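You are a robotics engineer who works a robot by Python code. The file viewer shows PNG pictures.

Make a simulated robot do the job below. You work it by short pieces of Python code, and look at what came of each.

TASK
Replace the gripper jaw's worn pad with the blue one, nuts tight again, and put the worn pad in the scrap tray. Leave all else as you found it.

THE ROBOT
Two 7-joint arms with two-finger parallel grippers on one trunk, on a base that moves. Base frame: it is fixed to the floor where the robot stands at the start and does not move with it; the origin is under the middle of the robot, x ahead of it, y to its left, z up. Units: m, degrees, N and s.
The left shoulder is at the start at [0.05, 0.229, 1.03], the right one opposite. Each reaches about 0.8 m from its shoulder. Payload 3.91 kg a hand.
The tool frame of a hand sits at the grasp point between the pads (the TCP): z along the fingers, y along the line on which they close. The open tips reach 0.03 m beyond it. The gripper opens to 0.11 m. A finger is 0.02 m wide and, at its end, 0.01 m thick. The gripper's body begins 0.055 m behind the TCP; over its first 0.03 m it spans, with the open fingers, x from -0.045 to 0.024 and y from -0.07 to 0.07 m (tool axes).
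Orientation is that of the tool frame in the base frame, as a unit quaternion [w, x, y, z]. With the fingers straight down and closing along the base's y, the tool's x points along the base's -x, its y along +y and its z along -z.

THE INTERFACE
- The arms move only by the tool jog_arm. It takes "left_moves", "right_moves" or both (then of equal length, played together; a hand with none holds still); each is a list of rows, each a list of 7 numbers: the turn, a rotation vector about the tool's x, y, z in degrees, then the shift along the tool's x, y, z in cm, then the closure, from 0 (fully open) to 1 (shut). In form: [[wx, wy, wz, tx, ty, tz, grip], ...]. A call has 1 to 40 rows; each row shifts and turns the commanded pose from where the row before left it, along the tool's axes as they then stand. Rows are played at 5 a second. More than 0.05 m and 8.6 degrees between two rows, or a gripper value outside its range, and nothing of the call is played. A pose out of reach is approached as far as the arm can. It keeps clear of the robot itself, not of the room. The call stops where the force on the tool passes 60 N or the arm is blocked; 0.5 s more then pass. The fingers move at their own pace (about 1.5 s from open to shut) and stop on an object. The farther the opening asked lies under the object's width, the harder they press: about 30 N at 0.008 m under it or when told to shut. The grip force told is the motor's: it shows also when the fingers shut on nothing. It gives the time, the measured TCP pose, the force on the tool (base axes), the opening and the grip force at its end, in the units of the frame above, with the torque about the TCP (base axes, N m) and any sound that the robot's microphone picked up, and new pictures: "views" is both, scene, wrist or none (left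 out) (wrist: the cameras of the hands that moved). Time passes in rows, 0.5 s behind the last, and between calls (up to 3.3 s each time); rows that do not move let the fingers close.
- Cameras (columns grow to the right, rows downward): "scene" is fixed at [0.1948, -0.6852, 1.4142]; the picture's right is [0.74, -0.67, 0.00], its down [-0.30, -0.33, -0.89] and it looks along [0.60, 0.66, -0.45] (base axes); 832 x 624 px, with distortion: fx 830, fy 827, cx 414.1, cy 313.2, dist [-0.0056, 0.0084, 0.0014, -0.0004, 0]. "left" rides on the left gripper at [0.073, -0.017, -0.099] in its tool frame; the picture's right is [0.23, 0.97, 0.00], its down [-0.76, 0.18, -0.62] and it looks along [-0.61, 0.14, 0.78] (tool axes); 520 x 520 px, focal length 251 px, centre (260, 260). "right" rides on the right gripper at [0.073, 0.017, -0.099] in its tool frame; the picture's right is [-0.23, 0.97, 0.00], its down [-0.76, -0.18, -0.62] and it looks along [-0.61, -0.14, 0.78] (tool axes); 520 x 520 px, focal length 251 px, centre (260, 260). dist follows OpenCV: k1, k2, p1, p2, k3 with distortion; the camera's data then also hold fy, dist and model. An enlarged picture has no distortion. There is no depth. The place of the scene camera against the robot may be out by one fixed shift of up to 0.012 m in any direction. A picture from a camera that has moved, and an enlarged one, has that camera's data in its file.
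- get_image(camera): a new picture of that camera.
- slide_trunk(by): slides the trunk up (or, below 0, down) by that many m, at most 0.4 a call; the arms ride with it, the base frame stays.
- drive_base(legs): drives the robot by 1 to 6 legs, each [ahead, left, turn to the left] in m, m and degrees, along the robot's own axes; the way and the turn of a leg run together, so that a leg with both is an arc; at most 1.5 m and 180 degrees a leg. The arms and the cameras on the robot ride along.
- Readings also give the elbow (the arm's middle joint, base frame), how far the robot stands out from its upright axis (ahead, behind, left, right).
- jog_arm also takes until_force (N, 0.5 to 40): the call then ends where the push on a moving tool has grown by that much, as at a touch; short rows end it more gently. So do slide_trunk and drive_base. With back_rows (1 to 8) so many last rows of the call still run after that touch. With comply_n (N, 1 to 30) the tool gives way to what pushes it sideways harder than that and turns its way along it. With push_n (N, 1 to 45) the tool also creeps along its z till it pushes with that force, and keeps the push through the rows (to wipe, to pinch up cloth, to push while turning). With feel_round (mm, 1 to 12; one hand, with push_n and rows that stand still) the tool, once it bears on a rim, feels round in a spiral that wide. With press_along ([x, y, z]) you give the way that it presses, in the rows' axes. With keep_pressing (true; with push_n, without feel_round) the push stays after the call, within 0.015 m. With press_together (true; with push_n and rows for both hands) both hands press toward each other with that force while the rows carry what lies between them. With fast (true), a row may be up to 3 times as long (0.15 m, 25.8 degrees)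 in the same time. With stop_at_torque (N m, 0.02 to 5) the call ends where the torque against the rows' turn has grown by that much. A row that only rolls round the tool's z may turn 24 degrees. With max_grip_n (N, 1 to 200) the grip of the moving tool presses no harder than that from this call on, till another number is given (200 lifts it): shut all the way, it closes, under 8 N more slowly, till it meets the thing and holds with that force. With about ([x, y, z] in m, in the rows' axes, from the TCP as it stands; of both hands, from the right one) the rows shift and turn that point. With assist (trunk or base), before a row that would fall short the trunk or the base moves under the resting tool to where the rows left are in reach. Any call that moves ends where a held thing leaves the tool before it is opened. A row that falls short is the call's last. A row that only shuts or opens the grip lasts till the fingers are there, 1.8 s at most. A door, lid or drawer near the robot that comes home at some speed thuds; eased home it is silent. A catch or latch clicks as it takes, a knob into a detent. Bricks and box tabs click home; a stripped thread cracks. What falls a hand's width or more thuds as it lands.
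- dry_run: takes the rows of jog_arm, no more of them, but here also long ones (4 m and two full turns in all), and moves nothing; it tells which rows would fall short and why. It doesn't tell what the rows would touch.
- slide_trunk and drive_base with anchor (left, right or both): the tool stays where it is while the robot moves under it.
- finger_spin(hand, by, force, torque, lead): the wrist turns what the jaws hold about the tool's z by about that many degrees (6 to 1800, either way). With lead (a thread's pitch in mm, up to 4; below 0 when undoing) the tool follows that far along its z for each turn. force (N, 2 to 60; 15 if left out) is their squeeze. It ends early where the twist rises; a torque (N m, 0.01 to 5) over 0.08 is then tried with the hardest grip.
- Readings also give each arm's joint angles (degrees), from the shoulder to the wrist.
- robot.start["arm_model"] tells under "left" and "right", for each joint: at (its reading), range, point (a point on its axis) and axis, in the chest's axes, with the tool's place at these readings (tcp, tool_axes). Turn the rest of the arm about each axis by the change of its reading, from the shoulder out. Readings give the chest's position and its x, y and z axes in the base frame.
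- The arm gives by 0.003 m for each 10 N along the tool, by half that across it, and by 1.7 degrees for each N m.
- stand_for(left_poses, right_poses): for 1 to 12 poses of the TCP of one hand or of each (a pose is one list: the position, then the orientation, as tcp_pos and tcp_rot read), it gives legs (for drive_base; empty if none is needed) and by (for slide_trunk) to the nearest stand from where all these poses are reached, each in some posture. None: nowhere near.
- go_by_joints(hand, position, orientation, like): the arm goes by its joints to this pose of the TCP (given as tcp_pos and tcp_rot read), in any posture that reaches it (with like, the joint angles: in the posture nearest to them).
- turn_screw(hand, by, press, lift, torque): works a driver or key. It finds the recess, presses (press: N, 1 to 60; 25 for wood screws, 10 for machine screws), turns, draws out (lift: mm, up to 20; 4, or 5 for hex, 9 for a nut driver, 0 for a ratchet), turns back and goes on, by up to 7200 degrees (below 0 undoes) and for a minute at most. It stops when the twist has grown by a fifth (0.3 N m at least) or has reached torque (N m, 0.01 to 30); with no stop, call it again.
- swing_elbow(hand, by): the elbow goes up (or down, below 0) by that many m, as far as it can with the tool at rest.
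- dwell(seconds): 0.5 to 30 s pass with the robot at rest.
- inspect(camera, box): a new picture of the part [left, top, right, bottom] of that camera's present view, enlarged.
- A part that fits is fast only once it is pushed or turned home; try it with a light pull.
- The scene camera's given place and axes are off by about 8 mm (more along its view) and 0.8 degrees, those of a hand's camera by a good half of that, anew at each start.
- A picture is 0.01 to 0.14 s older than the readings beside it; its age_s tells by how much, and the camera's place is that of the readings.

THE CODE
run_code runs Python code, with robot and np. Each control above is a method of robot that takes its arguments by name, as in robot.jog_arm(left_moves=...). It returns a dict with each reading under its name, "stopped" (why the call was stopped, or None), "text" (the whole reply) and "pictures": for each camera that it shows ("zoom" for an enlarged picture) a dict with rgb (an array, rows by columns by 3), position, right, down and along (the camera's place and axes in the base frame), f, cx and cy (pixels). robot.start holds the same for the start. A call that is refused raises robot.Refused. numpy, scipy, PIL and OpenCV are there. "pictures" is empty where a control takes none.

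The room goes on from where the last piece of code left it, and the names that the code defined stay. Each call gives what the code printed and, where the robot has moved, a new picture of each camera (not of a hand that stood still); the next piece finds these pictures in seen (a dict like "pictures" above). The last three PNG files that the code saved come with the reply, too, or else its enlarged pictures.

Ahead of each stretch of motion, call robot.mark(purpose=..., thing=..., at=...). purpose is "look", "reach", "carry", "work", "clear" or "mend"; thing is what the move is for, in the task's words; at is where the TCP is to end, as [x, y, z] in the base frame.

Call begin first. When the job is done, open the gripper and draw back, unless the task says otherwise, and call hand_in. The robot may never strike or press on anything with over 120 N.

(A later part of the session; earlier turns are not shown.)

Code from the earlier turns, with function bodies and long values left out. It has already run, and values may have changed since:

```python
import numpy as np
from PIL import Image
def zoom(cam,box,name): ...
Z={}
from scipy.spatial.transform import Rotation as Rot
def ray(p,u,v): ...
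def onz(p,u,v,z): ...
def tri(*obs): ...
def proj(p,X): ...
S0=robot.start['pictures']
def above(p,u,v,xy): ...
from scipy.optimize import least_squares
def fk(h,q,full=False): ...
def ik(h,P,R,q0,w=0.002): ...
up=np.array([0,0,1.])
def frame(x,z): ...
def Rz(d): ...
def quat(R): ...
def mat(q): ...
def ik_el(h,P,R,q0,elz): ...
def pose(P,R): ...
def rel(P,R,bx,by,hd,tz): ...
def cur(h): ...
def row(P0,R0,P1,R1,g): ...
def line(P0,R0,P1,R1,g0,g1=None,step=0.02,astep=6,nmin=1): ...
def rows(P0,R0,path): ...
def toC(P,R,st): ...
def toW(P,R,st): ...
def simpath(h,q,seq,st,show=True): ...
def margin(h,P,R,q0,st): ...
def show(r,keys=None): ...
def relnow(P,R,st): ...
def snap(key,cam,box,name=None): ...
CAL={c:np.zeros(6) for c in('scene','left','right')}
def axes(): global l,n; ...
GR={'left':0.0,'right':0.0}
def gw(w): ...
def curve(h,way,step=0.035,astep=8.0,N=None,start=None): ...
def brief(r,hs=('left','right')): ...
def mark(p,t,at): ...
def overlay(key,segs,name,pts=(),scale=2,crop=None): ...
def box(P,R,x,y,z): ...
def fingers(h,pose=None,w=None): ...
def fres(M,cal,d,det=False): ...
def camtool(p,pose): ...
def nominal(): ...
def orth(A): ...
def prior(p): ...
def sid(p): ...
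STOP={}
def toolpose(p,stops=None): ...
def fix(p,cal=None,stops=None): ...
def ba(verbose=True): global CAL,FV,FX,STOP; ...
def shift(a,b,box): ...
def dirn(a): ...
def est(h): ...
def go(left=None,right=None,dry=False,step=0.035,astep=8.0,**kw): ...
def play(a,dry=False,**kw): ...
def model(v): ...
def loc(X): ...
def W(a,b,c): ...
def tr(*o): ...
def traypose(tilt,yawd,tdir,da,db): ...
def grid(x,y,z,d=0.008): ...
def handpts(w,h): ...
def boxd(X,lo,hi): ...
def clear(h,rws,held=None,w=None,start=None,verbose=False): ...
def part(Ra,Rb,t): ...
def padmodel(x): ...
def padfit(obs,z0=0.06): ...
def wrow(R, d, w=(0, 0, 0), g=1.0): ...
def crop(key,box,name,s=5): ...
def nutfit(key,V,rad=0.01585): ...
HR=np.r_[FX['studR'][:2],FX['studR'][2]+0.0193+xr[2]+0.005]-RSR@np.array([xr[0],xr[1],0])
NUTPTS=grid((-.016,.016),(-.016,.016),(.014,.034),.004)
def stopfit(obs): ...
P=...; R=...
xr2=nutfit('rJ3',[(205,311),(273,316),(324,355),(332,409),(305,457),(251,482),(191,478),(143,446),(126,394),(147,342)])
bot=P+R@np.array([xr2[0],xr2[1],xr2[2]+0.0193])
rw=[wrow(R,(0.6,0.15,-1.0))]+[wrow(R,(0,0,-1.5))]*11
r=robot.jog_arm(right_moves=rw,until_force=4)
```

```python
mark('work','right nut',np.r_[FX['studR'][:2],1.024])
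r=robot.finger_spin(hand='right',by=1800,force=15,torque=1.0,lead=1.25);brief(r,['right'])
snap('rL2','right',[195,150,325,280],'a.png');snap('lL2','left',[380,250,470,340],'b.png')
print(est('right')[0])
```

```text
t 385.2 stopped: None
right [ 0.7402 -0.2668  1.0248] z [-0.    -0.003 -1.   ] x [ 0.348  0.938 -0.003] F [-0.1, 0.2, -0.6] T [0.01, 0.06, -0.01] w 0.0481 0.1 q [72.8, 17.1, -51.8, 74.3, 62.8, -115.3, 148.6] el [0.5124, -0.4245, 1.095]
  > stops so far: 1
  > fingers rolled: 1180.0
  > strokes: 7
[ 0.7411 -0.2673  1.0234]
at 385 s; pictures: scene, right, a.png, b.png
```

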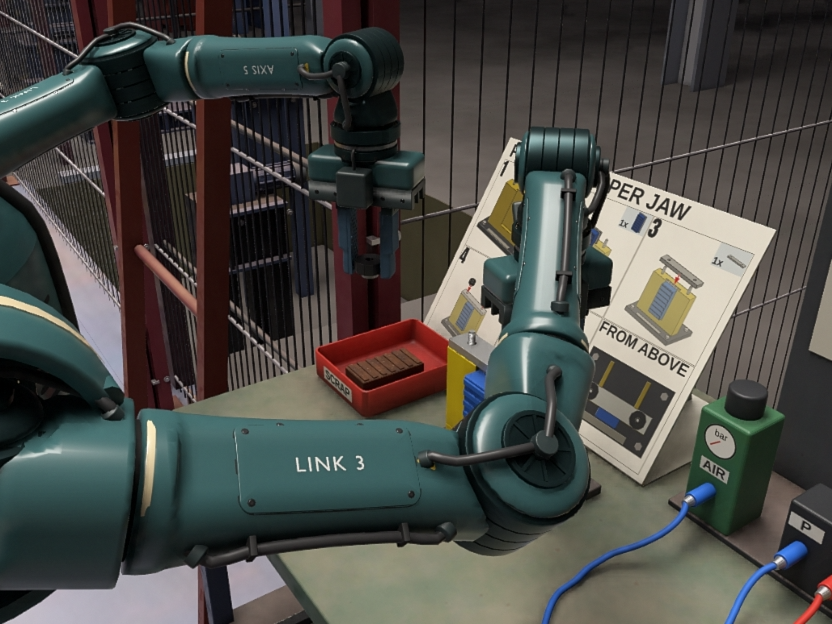

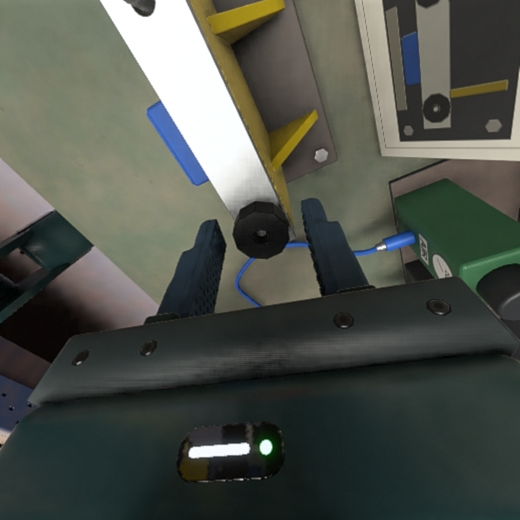

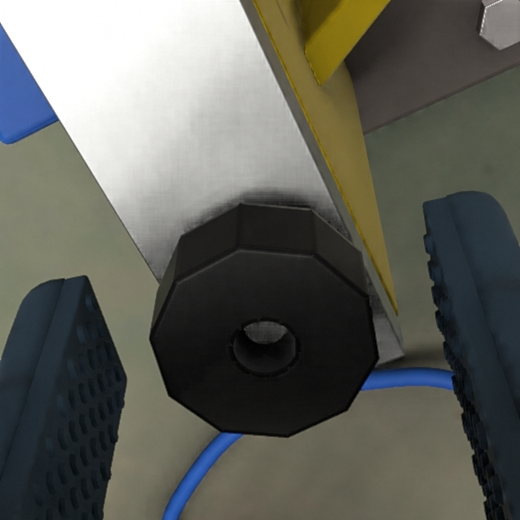

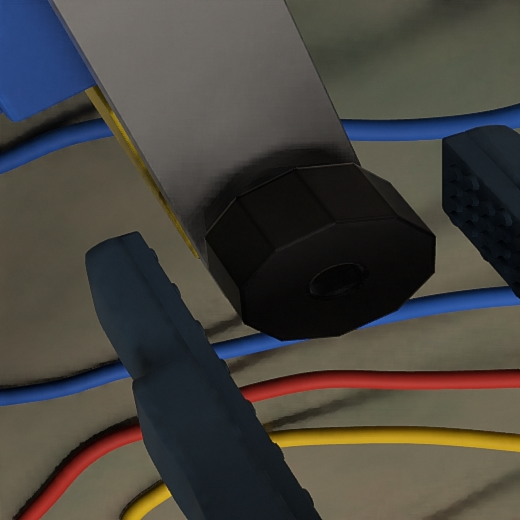

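```python
print(above(fix(Z['lL2']),337,281,FX['nutR']),FX['nutR'])
r=robot.finger_spin(hand='right',by=900,force=15,torque=1.0,lead=1.25);brief(r,['right'])
snap('rM2','right',[195,150,325,280],'a.png');snap('lM3','left',[380,250,470,340],'b.png')
print(est('right')[0])
```

```text
(array([ 0.7426, -0.2668,  1.0099]), np.float64(0.0009546726513776865)) [ 0.7417 -0.2667  1.0095]
t 428.9 stopped: it turns too hard, or the strokes slip, at about 0.66 N m
right [ 0.7427 -0.2665  1.0225] z [ 0.003 -0.001 -1.   ] x [-0.779 -0.626 -0.001] F [-0.5, 0.0, 0.6] T [0.0, 0.01, 0.0] w 0.049 0.0 q [76.6, 19.5, -59.1, 74.2, 69.3, -111.0, 1.4] el [0.5114, -0.4338, 1.1142]
  > stops so far: 1
  > fingers rolled: 372.0
  > strokes: 5
  > stopped: it turns too hard, or the strokes slip, at about 0.66 N m
[ 0.7427 -0.2662  1.023 ]
at 429 s; pictures: scene, right, a.png, b.png
```

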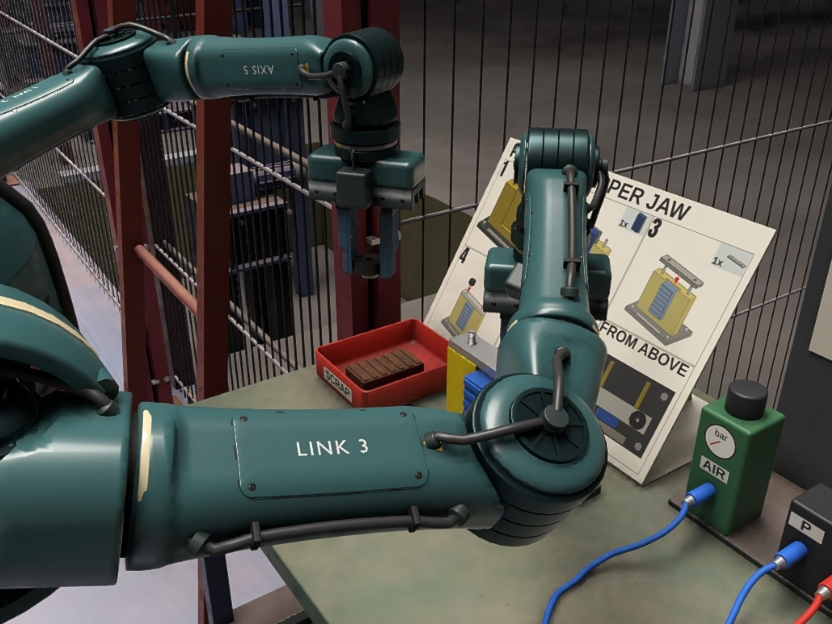

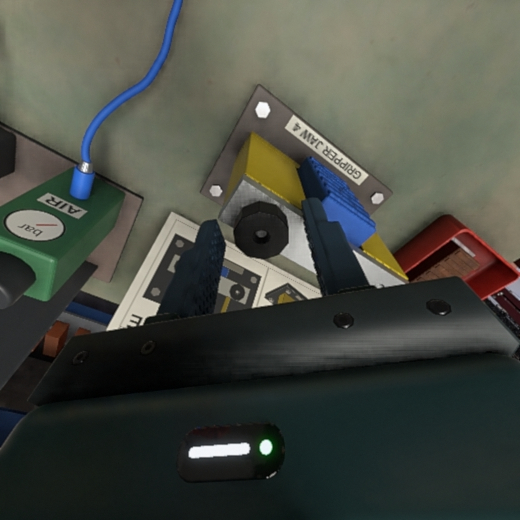

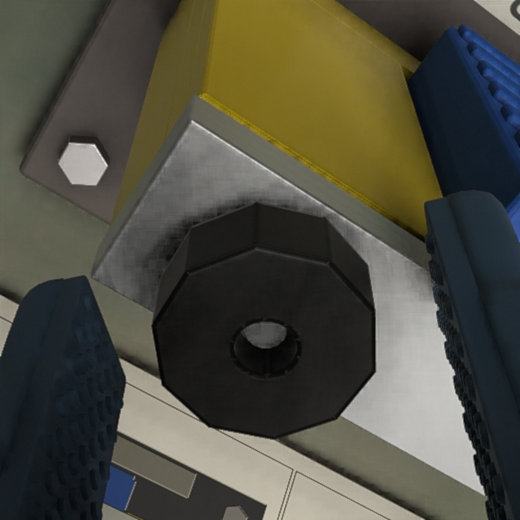

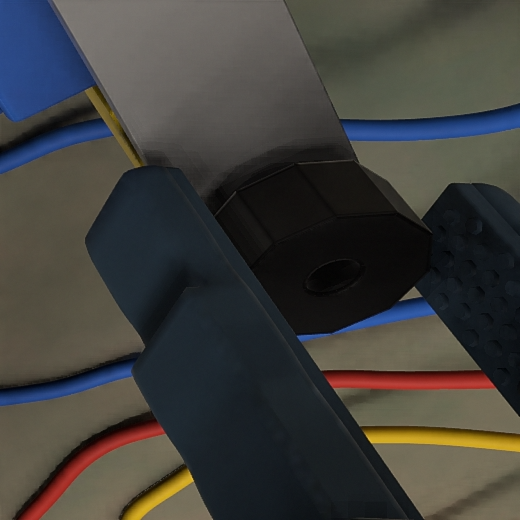

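```python
Sr=est('right');Sl=est('left');GR['right']=gw(0.049);GR['left']=1.0
RSL=frame(dirn(45),-up);xl=np.array([0.0009,0,0.0138])
HL=np.r_[FX['studL'][:2],FX['studL'][2]+0.0193+xl[2]+0.005]-RSL@np.array([xl[0],xl[1],0])
Rrest=frame(dirn(-135),-up)
rr=curve('right',[(Sr[0]+[0,0,0.035],frame(Sr[1][:,0],-up),gw(0.052)),(np.array([0.65,-0.38,1.06]),Rrest,gw(0.08)),(np.array([0.53,-0.52,1.0]),Rrest,0.0)],start=Sr,step=0.035)
lr=[[0,0,0,0,0,0,1.0]]*3+curve('left',[(HL+[0,0,0.010],RSL,1.0)],start=Sl,step=0.022)+[[0,0,0,0,0,t_,1.0] for t_ in(0.45,0.35,0.2,0)]
N=max(len(lr),len(rr));lr+=[[0,0,0,0,0,0,1.0]]*(N-len(lr));rr+=[[0,0,0,0,0,0,0.0]]*(N-len(rr))
print(N,clear('right',rr),clear('left',lr,NUTPTS,0.031))
mark('carry','left nut',HL-[0,0,0.014])
r=play(dict(left_moves=lr,right_moves=rr))
if r:
    snap('lN2','left',[195,120,375,300],'a.png');snap('sN2','scene',[430,270,530,360],'b.png');snap('sN3','scene',[435,310,575,415],'c.png')
    print(est('left')[0],HL)
```

```text
14 {'body': (0.039, 0), 'studs': (0.024, 0), 'tray': (0.225, 0), 'table': (0.12, 11), 'air': (0.069, 2), 'card': (0.138, 0)} {'body': (0.029, 13), 'studs': (0.004, 13), 'tray': (0.149, 12), 'table': (0.159, 13), 'air': (0.15, 12), 'card': (0.142, 13)}
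t 431.8 stopped: None
left [ 0.7564 -0.1625  1.0439] z [-0.004 -0.002 -1.   ] x [ 0.711  0.703 -0.004] F [0.0, 0.2, 0.2] T [0.0, -0.02, -0.02] w 0.0306 29.8 q [98.4, 0.9, -92.9, 54.9, -81.4, 92.7, 105.9] el [0.5935, 0.0897, 1.2184]
right [ 0.5294 -0.5228  1.0004] z [ 0.001 -0.002 -1.   ] x [-0.702 -0.712  0.001] F [-0.8, 0.8, -0.5] T [0.03, -0.01, -0.01] w 0.1076 0.0 q [77.4, 84.3, -73.2, 114.9, 90.6, -94.2, -22.2] el [0.2447, -0.621, 1.166]
  > left joints allow a turn about the tool's z of: [270.0, -60.0]
  > right joints allow a turn about the tool's z of: [190.0, -150.0]
  > stops so far: 1
[ 0.7562 -0.1625  1.0434] [ 0.7559 -0.1622  1.0427]
at 432 s; pictures: scene, right, left, a.png, b.png, c.png
```

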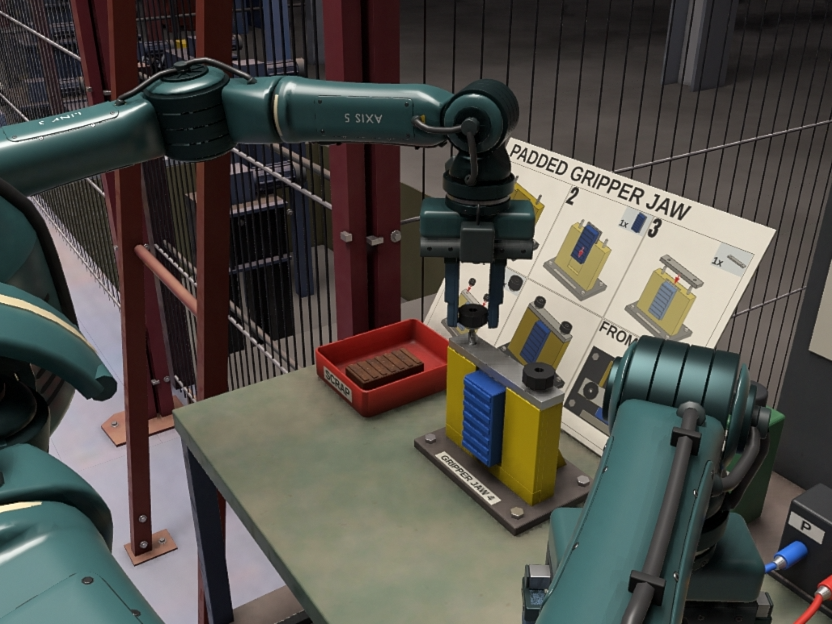

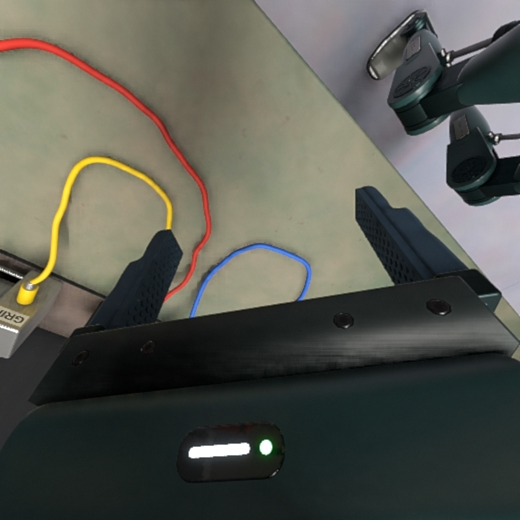

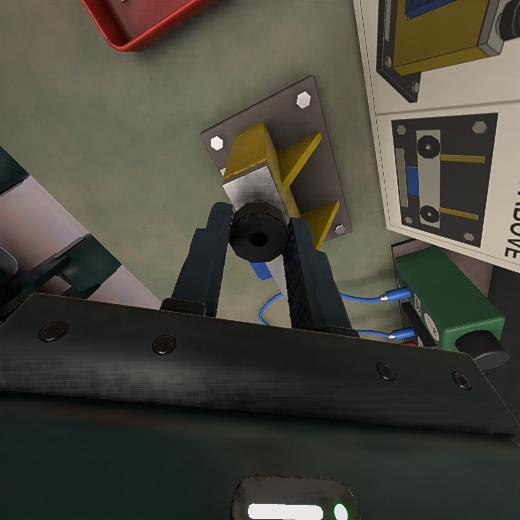

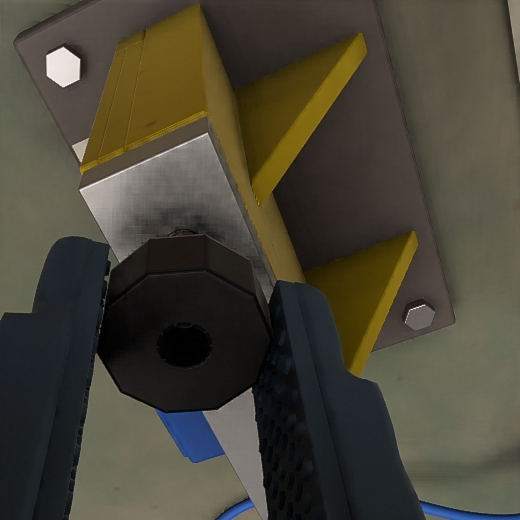

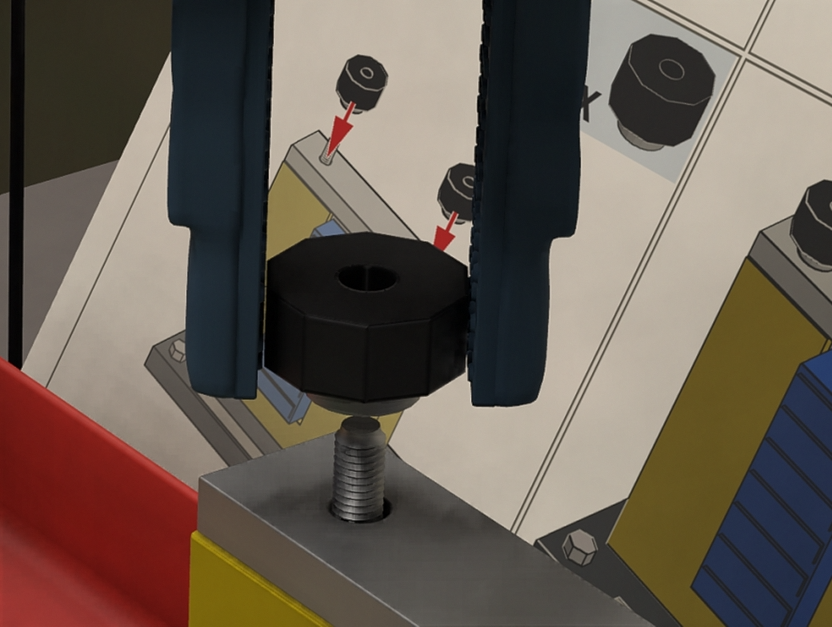

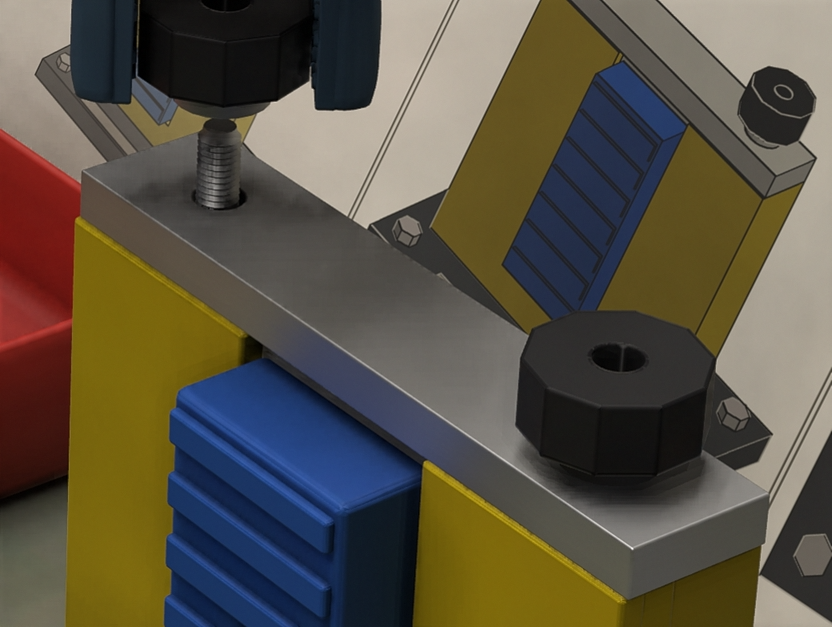

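```python
P,R=stopfit({'lN2':dict(topFL=(80,172),topBL=(206,114),botFL=(119,41),boltFL=(63,66),boltBR=(419,317))})
X,e=tri((fix(Z['sN2']),367,278),(fix(Z['lN2']),184,345));print(e,R.T@(X-P))
bot=X+0.0193*R[:,2];d=(loc(bot)-loc(FX['studL']))*1000;print(d)
print(proj(fix(Z['sN2']),FX['studL']))
```

```text
shift [ 0.0902  0.2855 -0.3318] [('topFL', array([ 1.8, -2.8])), ('topBL', array([-1.5, -1. ])), ('botFL', array([-0. ,  1.2])), ('boltFL', array([-0.6,  2.2])), ('boltBR', array([ 0.5, -0.3]))]
[0.0001, 0.0001] [ 0.0013 -0.0001  0.0134]
[0.4377 0.3455 5.8084]
[359.4148 425.6106]
at 432 s; pictures: none, as the robot has not moved
```

```python
mark('carry','left nut',HL-[0,0,0.014])
rw=[wrow(R,(-0.3,-0.2,-1.5))]+[wrow(R,(0,0,-1.5))]*12
r=robot.jog_arm(left_moves=rw,until_force=4);brief(r,['left'])
snap('sO2','scene',[430,270,530,360],'b.png')
print(est('left')[0])
```

```text
t 434.9 stopped: stopped in row 13 (left hand): the force on the tool changed by as much as was asked; the commanded pose now lies on the row's line, as far along as the tool got
left [ 0.7568 -0.1619  1.0276] z [-0.004 -0.002 -1.   ] x [ 0.711  0.703 -0.004] F [0.0, 0.1, 0.5] T [0.01, -0.02, -0.02] w 0.0306 30.1 q [97.0, 1.2, -93.5, 55.7, -82.2, 91.3, 106.3] el [0.5961, 0.0924, 1.2089]
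  > left joints allow a turn about the tool's z of: [270.0, -60.0]
  > stops so far: 1
  > stopped in row 13 (left hand): the force on the tool changed by as much as was asked; the commanded pose now lies on the row's line, as far along as the tool got
[ 0.7569 -0.1627  1.0281]
at 435 s; pictures: scene, left, b.png
```

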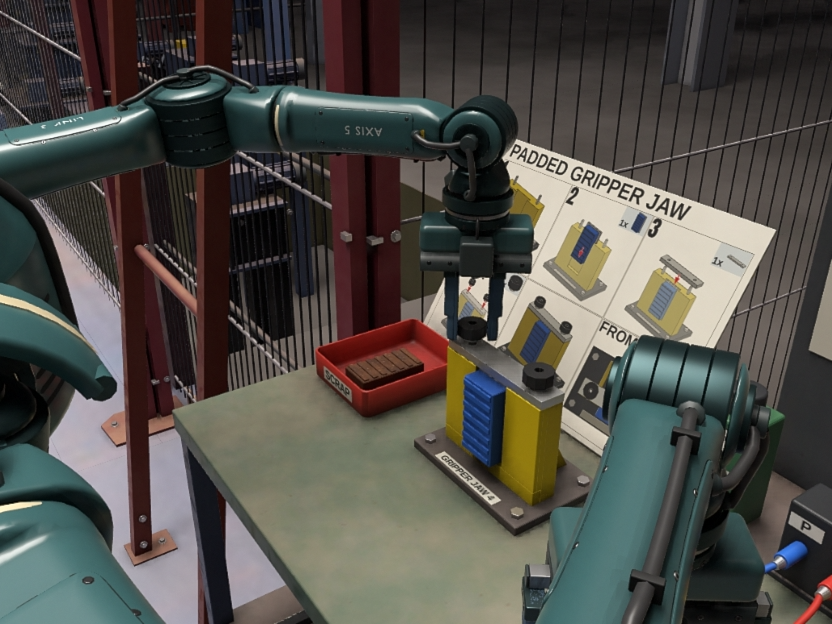

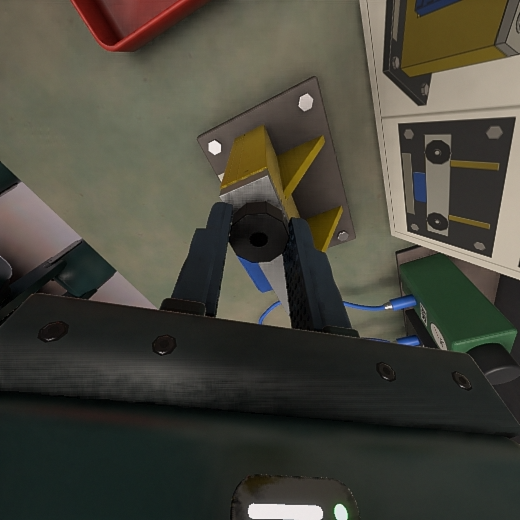

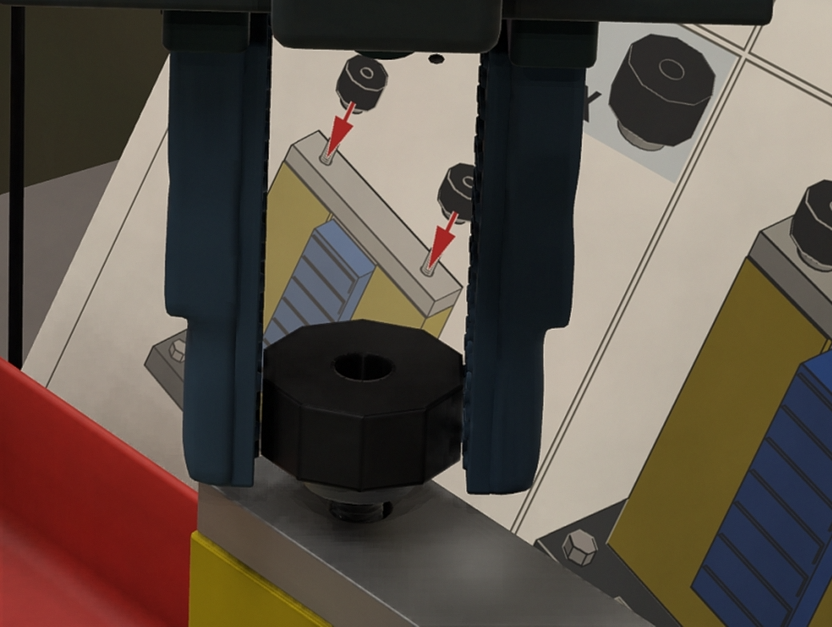

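```python
mark('work','left nut',np.r_[FX['studL'][:2],1.023])
r=robot.finger_spin(hand='left',by=1800,force=15,torque=1.0,lead=1.25);brief(r,['left'])
snap('sP2','scene',[430,270,530,360],'b.png');snap('lP2','left',[195,150,325,280],'a.png')
print(est('left')[0])
```

```text
t 496.2 stopped: None
left [ 0.7572 -0.1616  1.023 ] z [-0.006 -0.009 -1.   ] x [-0.902  0.431  0.002] F [-0.6, 1.0, 0.4] T [0.03, 0.03, 0.0] w 0.0486 0.0 q [93.5, 1.7, -87.7, 56.0, -87.9, 93.6, -143.7] el [0.5975, 0.0943, 1.192]
  > stops so far: 1
  > fingers rolled: 1150.0
  > strokes: 7
[ 0.7566 -0.1625  1.0235]
at 496 s; pictures: scene, left, b.png, a.png
```

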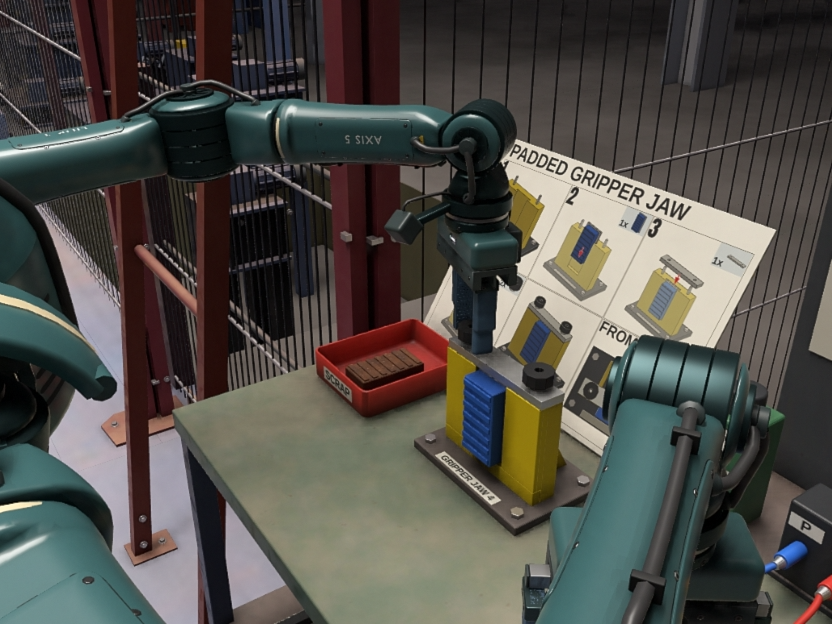

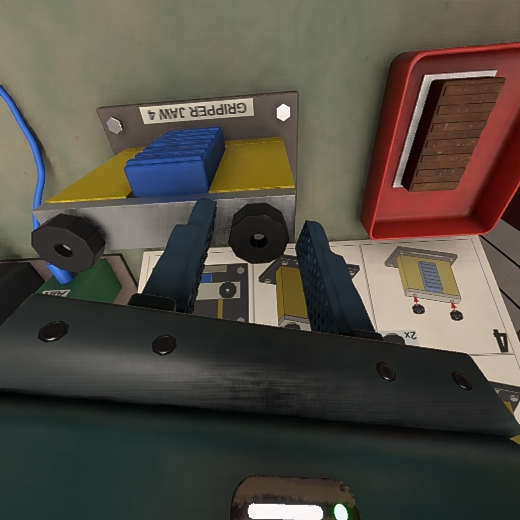

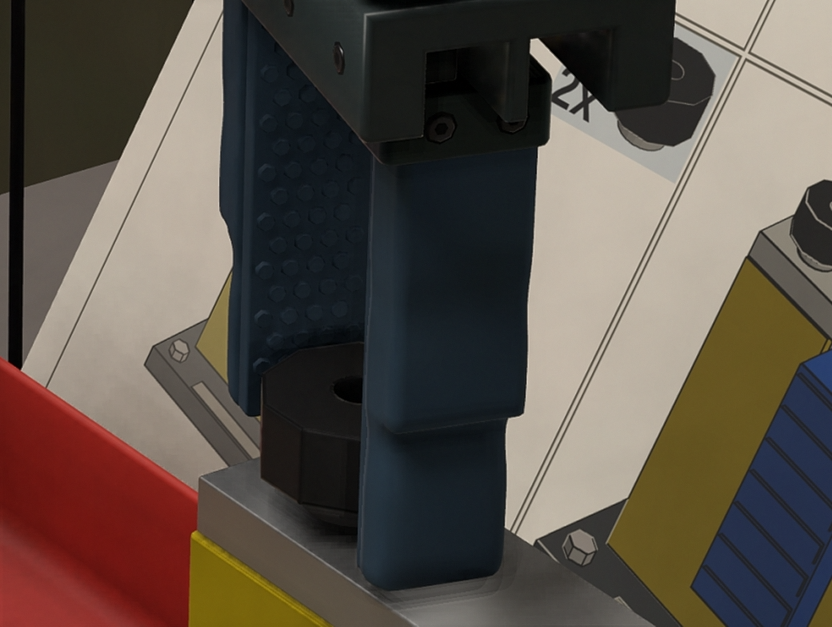

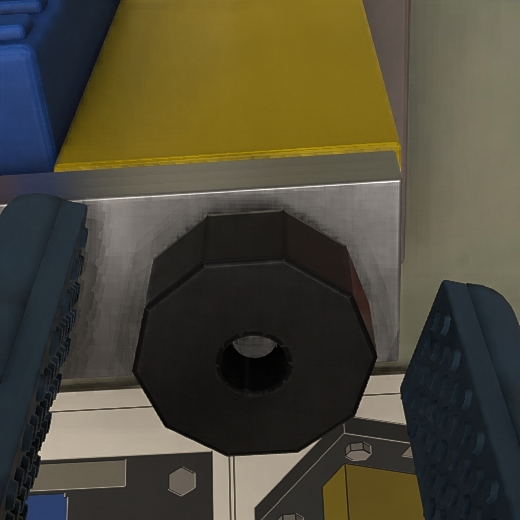

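```python
r=robot.finger_spin(hand='left',by=900,force=15,torque=1.0,lead=1.25);brief(r,['left'])
snap('sQ2','scene',[430,270,530,360],'b.png');snap('lQ2','left',[195,150,325,280],'a.png')
print(est('left')[0])
```

```text
t 539.9 stopped: it turns too hard, or the strokes slip, at about 0.64 N m
left [ 0.7583 -0.1618  1.0218] z [-0.005 -0.004 -1.   ] x [ 0.566 -0.825  0.001] F [0.2, -0.2, -0.2] T [0.03, 0.02, 0.03] w 0.0477 0.1 q [94.0, 1.4, -89.0, 55.6, -87.0, 93.1, 6.1] el [0.5965, 0.0929, 1.1944]
  > stops so far: 1
  > fingers rolled: 372.0
  > strokes: 5
  > stopped: it turns too hard, or the strokes slip, at about 0.64 N m
[ 0.7577 -0.1618  1.0223]
at 540 s; pictures: scene, left, b.png, a.png
```

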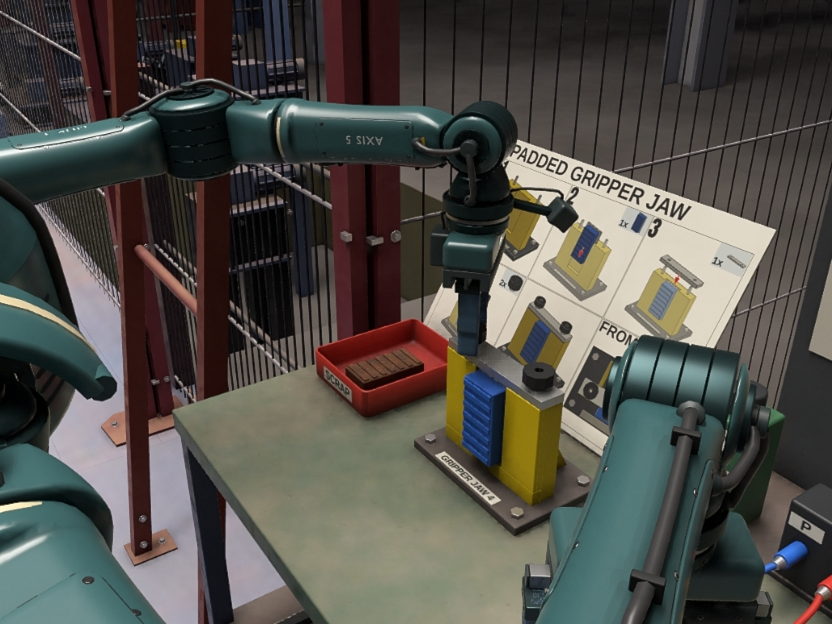

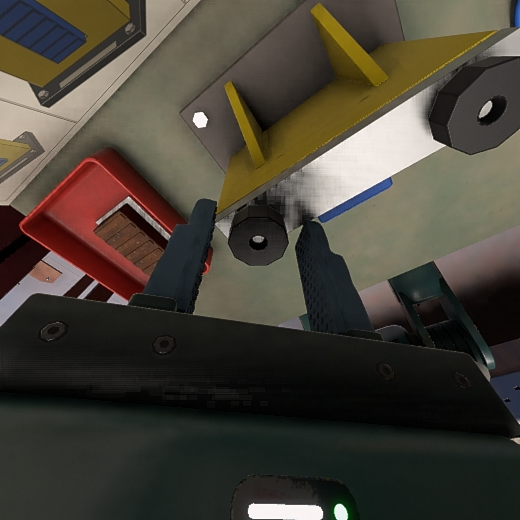

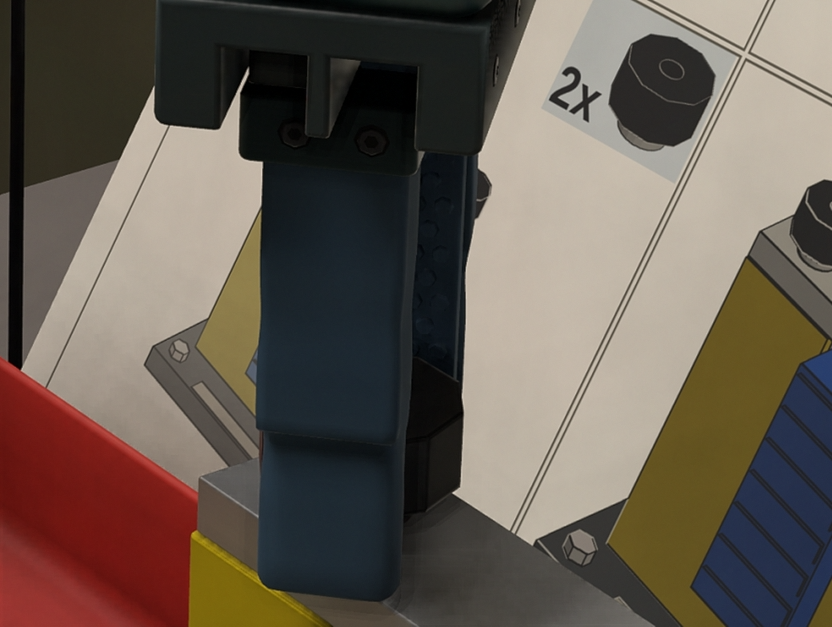

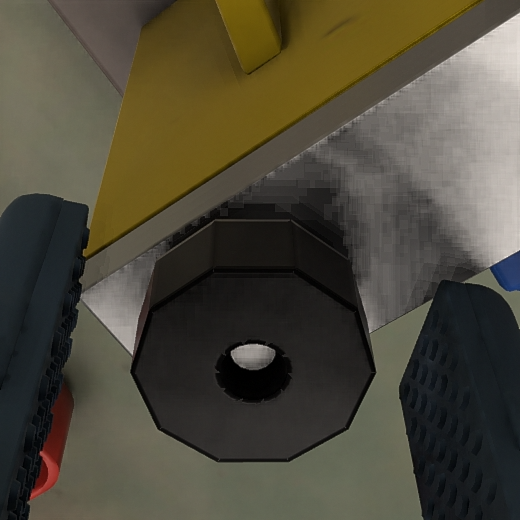

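```python
Sl=est('left');GR['left']=gw(0.048)
Rl_=frame(Sl[1][:,0],-up);END=np.array([0.60,-0.01,1.13])
lr=curve('left',[(Sl[0]+[0,0,0.04],Rl_,gw(0.052)),(END,Rl_,0.0)],start=Sl,step=0.03)+[[0,0,0,0,0,0,0.0]]
print(clear('left',lr))
mark('clear','left nut',END)
r=play(dict(left_moves=lr))
snap('fin','scene',[435,310,575,415],'a.png');snap('fin2','scene',[300,290,640,545],'b.png')
print('nutL',shift('c3','fin',(180,80,260,125)),'nutR',shift('c3','fin',(575,335,660,380)))
A=Image.fromarray(S0['scene']['rgb']);B=Image.fromarray(robot.get_image(camera='scene')['pictures']['scene']['rgb']);Image.blend(A,B,0.5).save('c.png')
```

```text
{'body': (0.029, 0), 'studs': (0.019, 0), 'tray': (0.143, 0), 'table': (0.159, 0), 'air': (0.162, 0), 'card': (0.133, 0)}
t 543.0 stopped: None
left [ 0.6006 -0.0091  1.1289] z [-0.001 -0.006 -1.   ] x [ 0.567 -0.823  0.005] F [-0.8, -0.1, -0.3] T [0.01, -0.01, 0.04] w 0.11 0.0 q [107.7, 36.9, -81.9, 111.9, -69.4, 101.3, 29.9] el [0.5564, 0.2833, 1.255]
  > left joints allow a turn about the tool's z of: [200.0, -150.0]
  > stops so far: 1
nutL (array([0.  , 0.25]), 0.9791483879089355) nutR (array([0.  , 0.25]), 0.9665212631225586)
at 543 s; pictures: scene, left, a.png, b.png, c.png
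```

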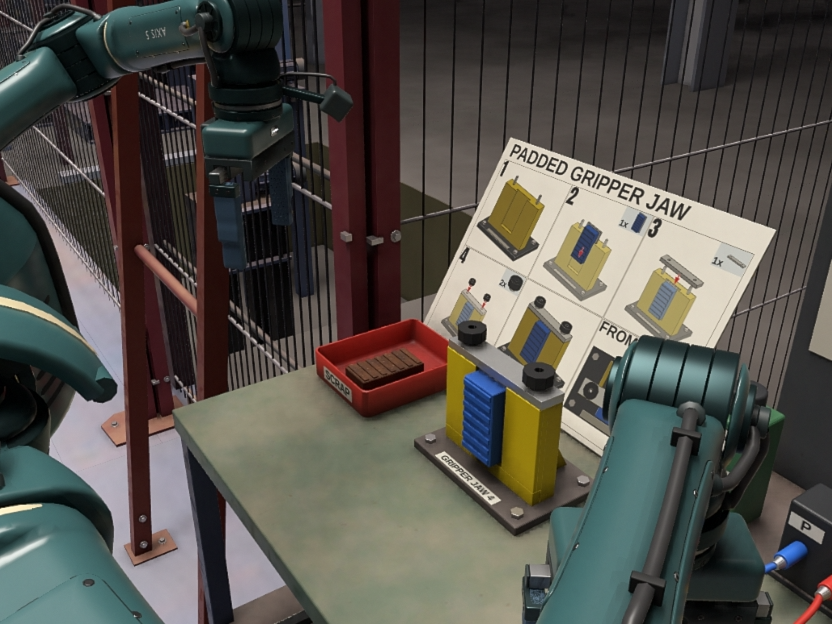

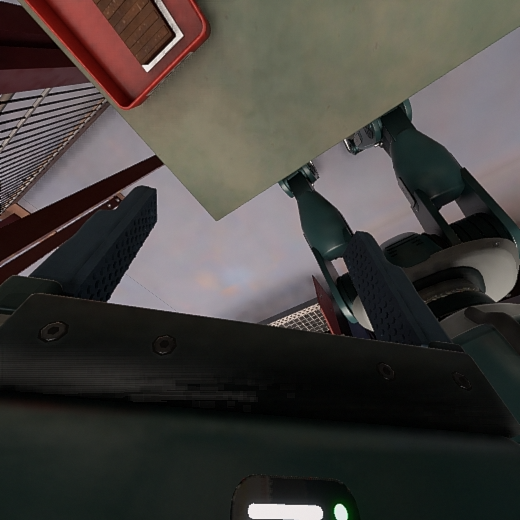

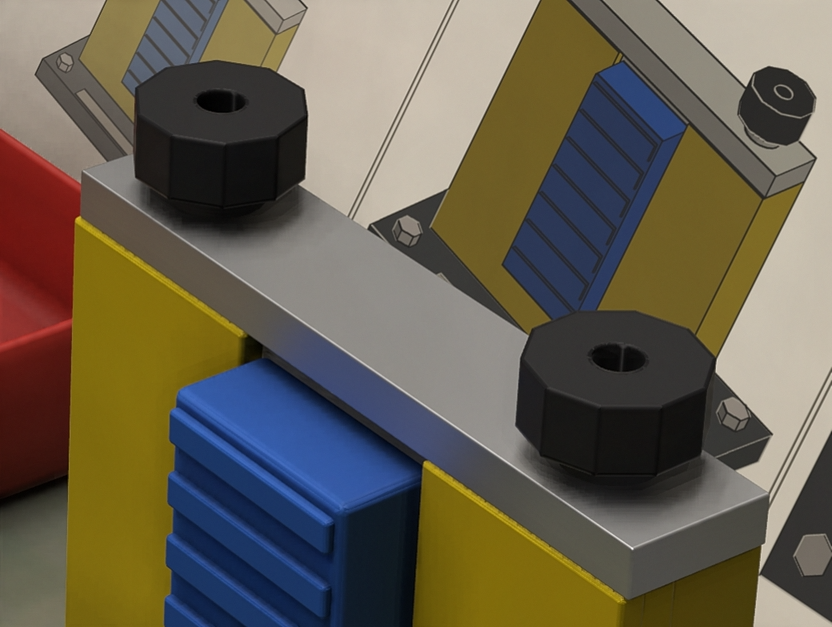

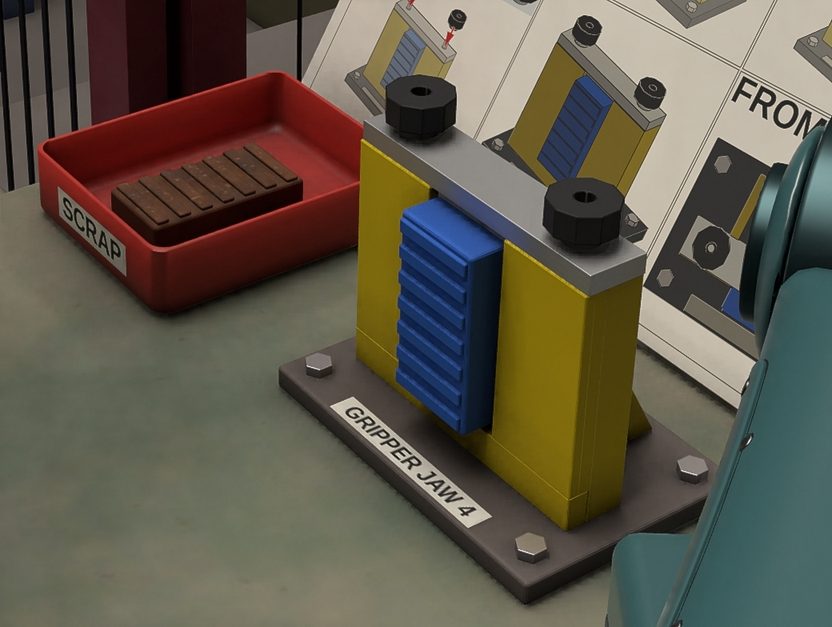

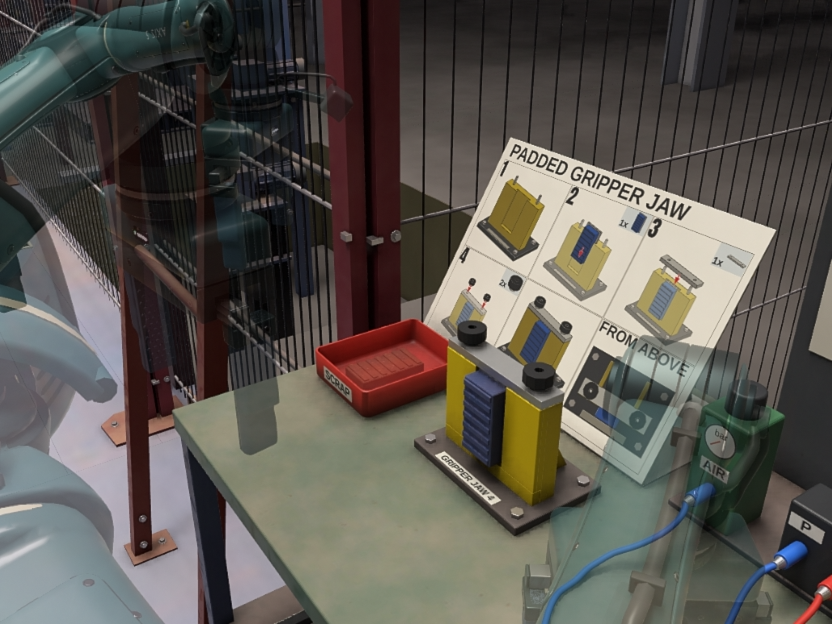

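Request:
hand_in()

```text
Handed in.
```

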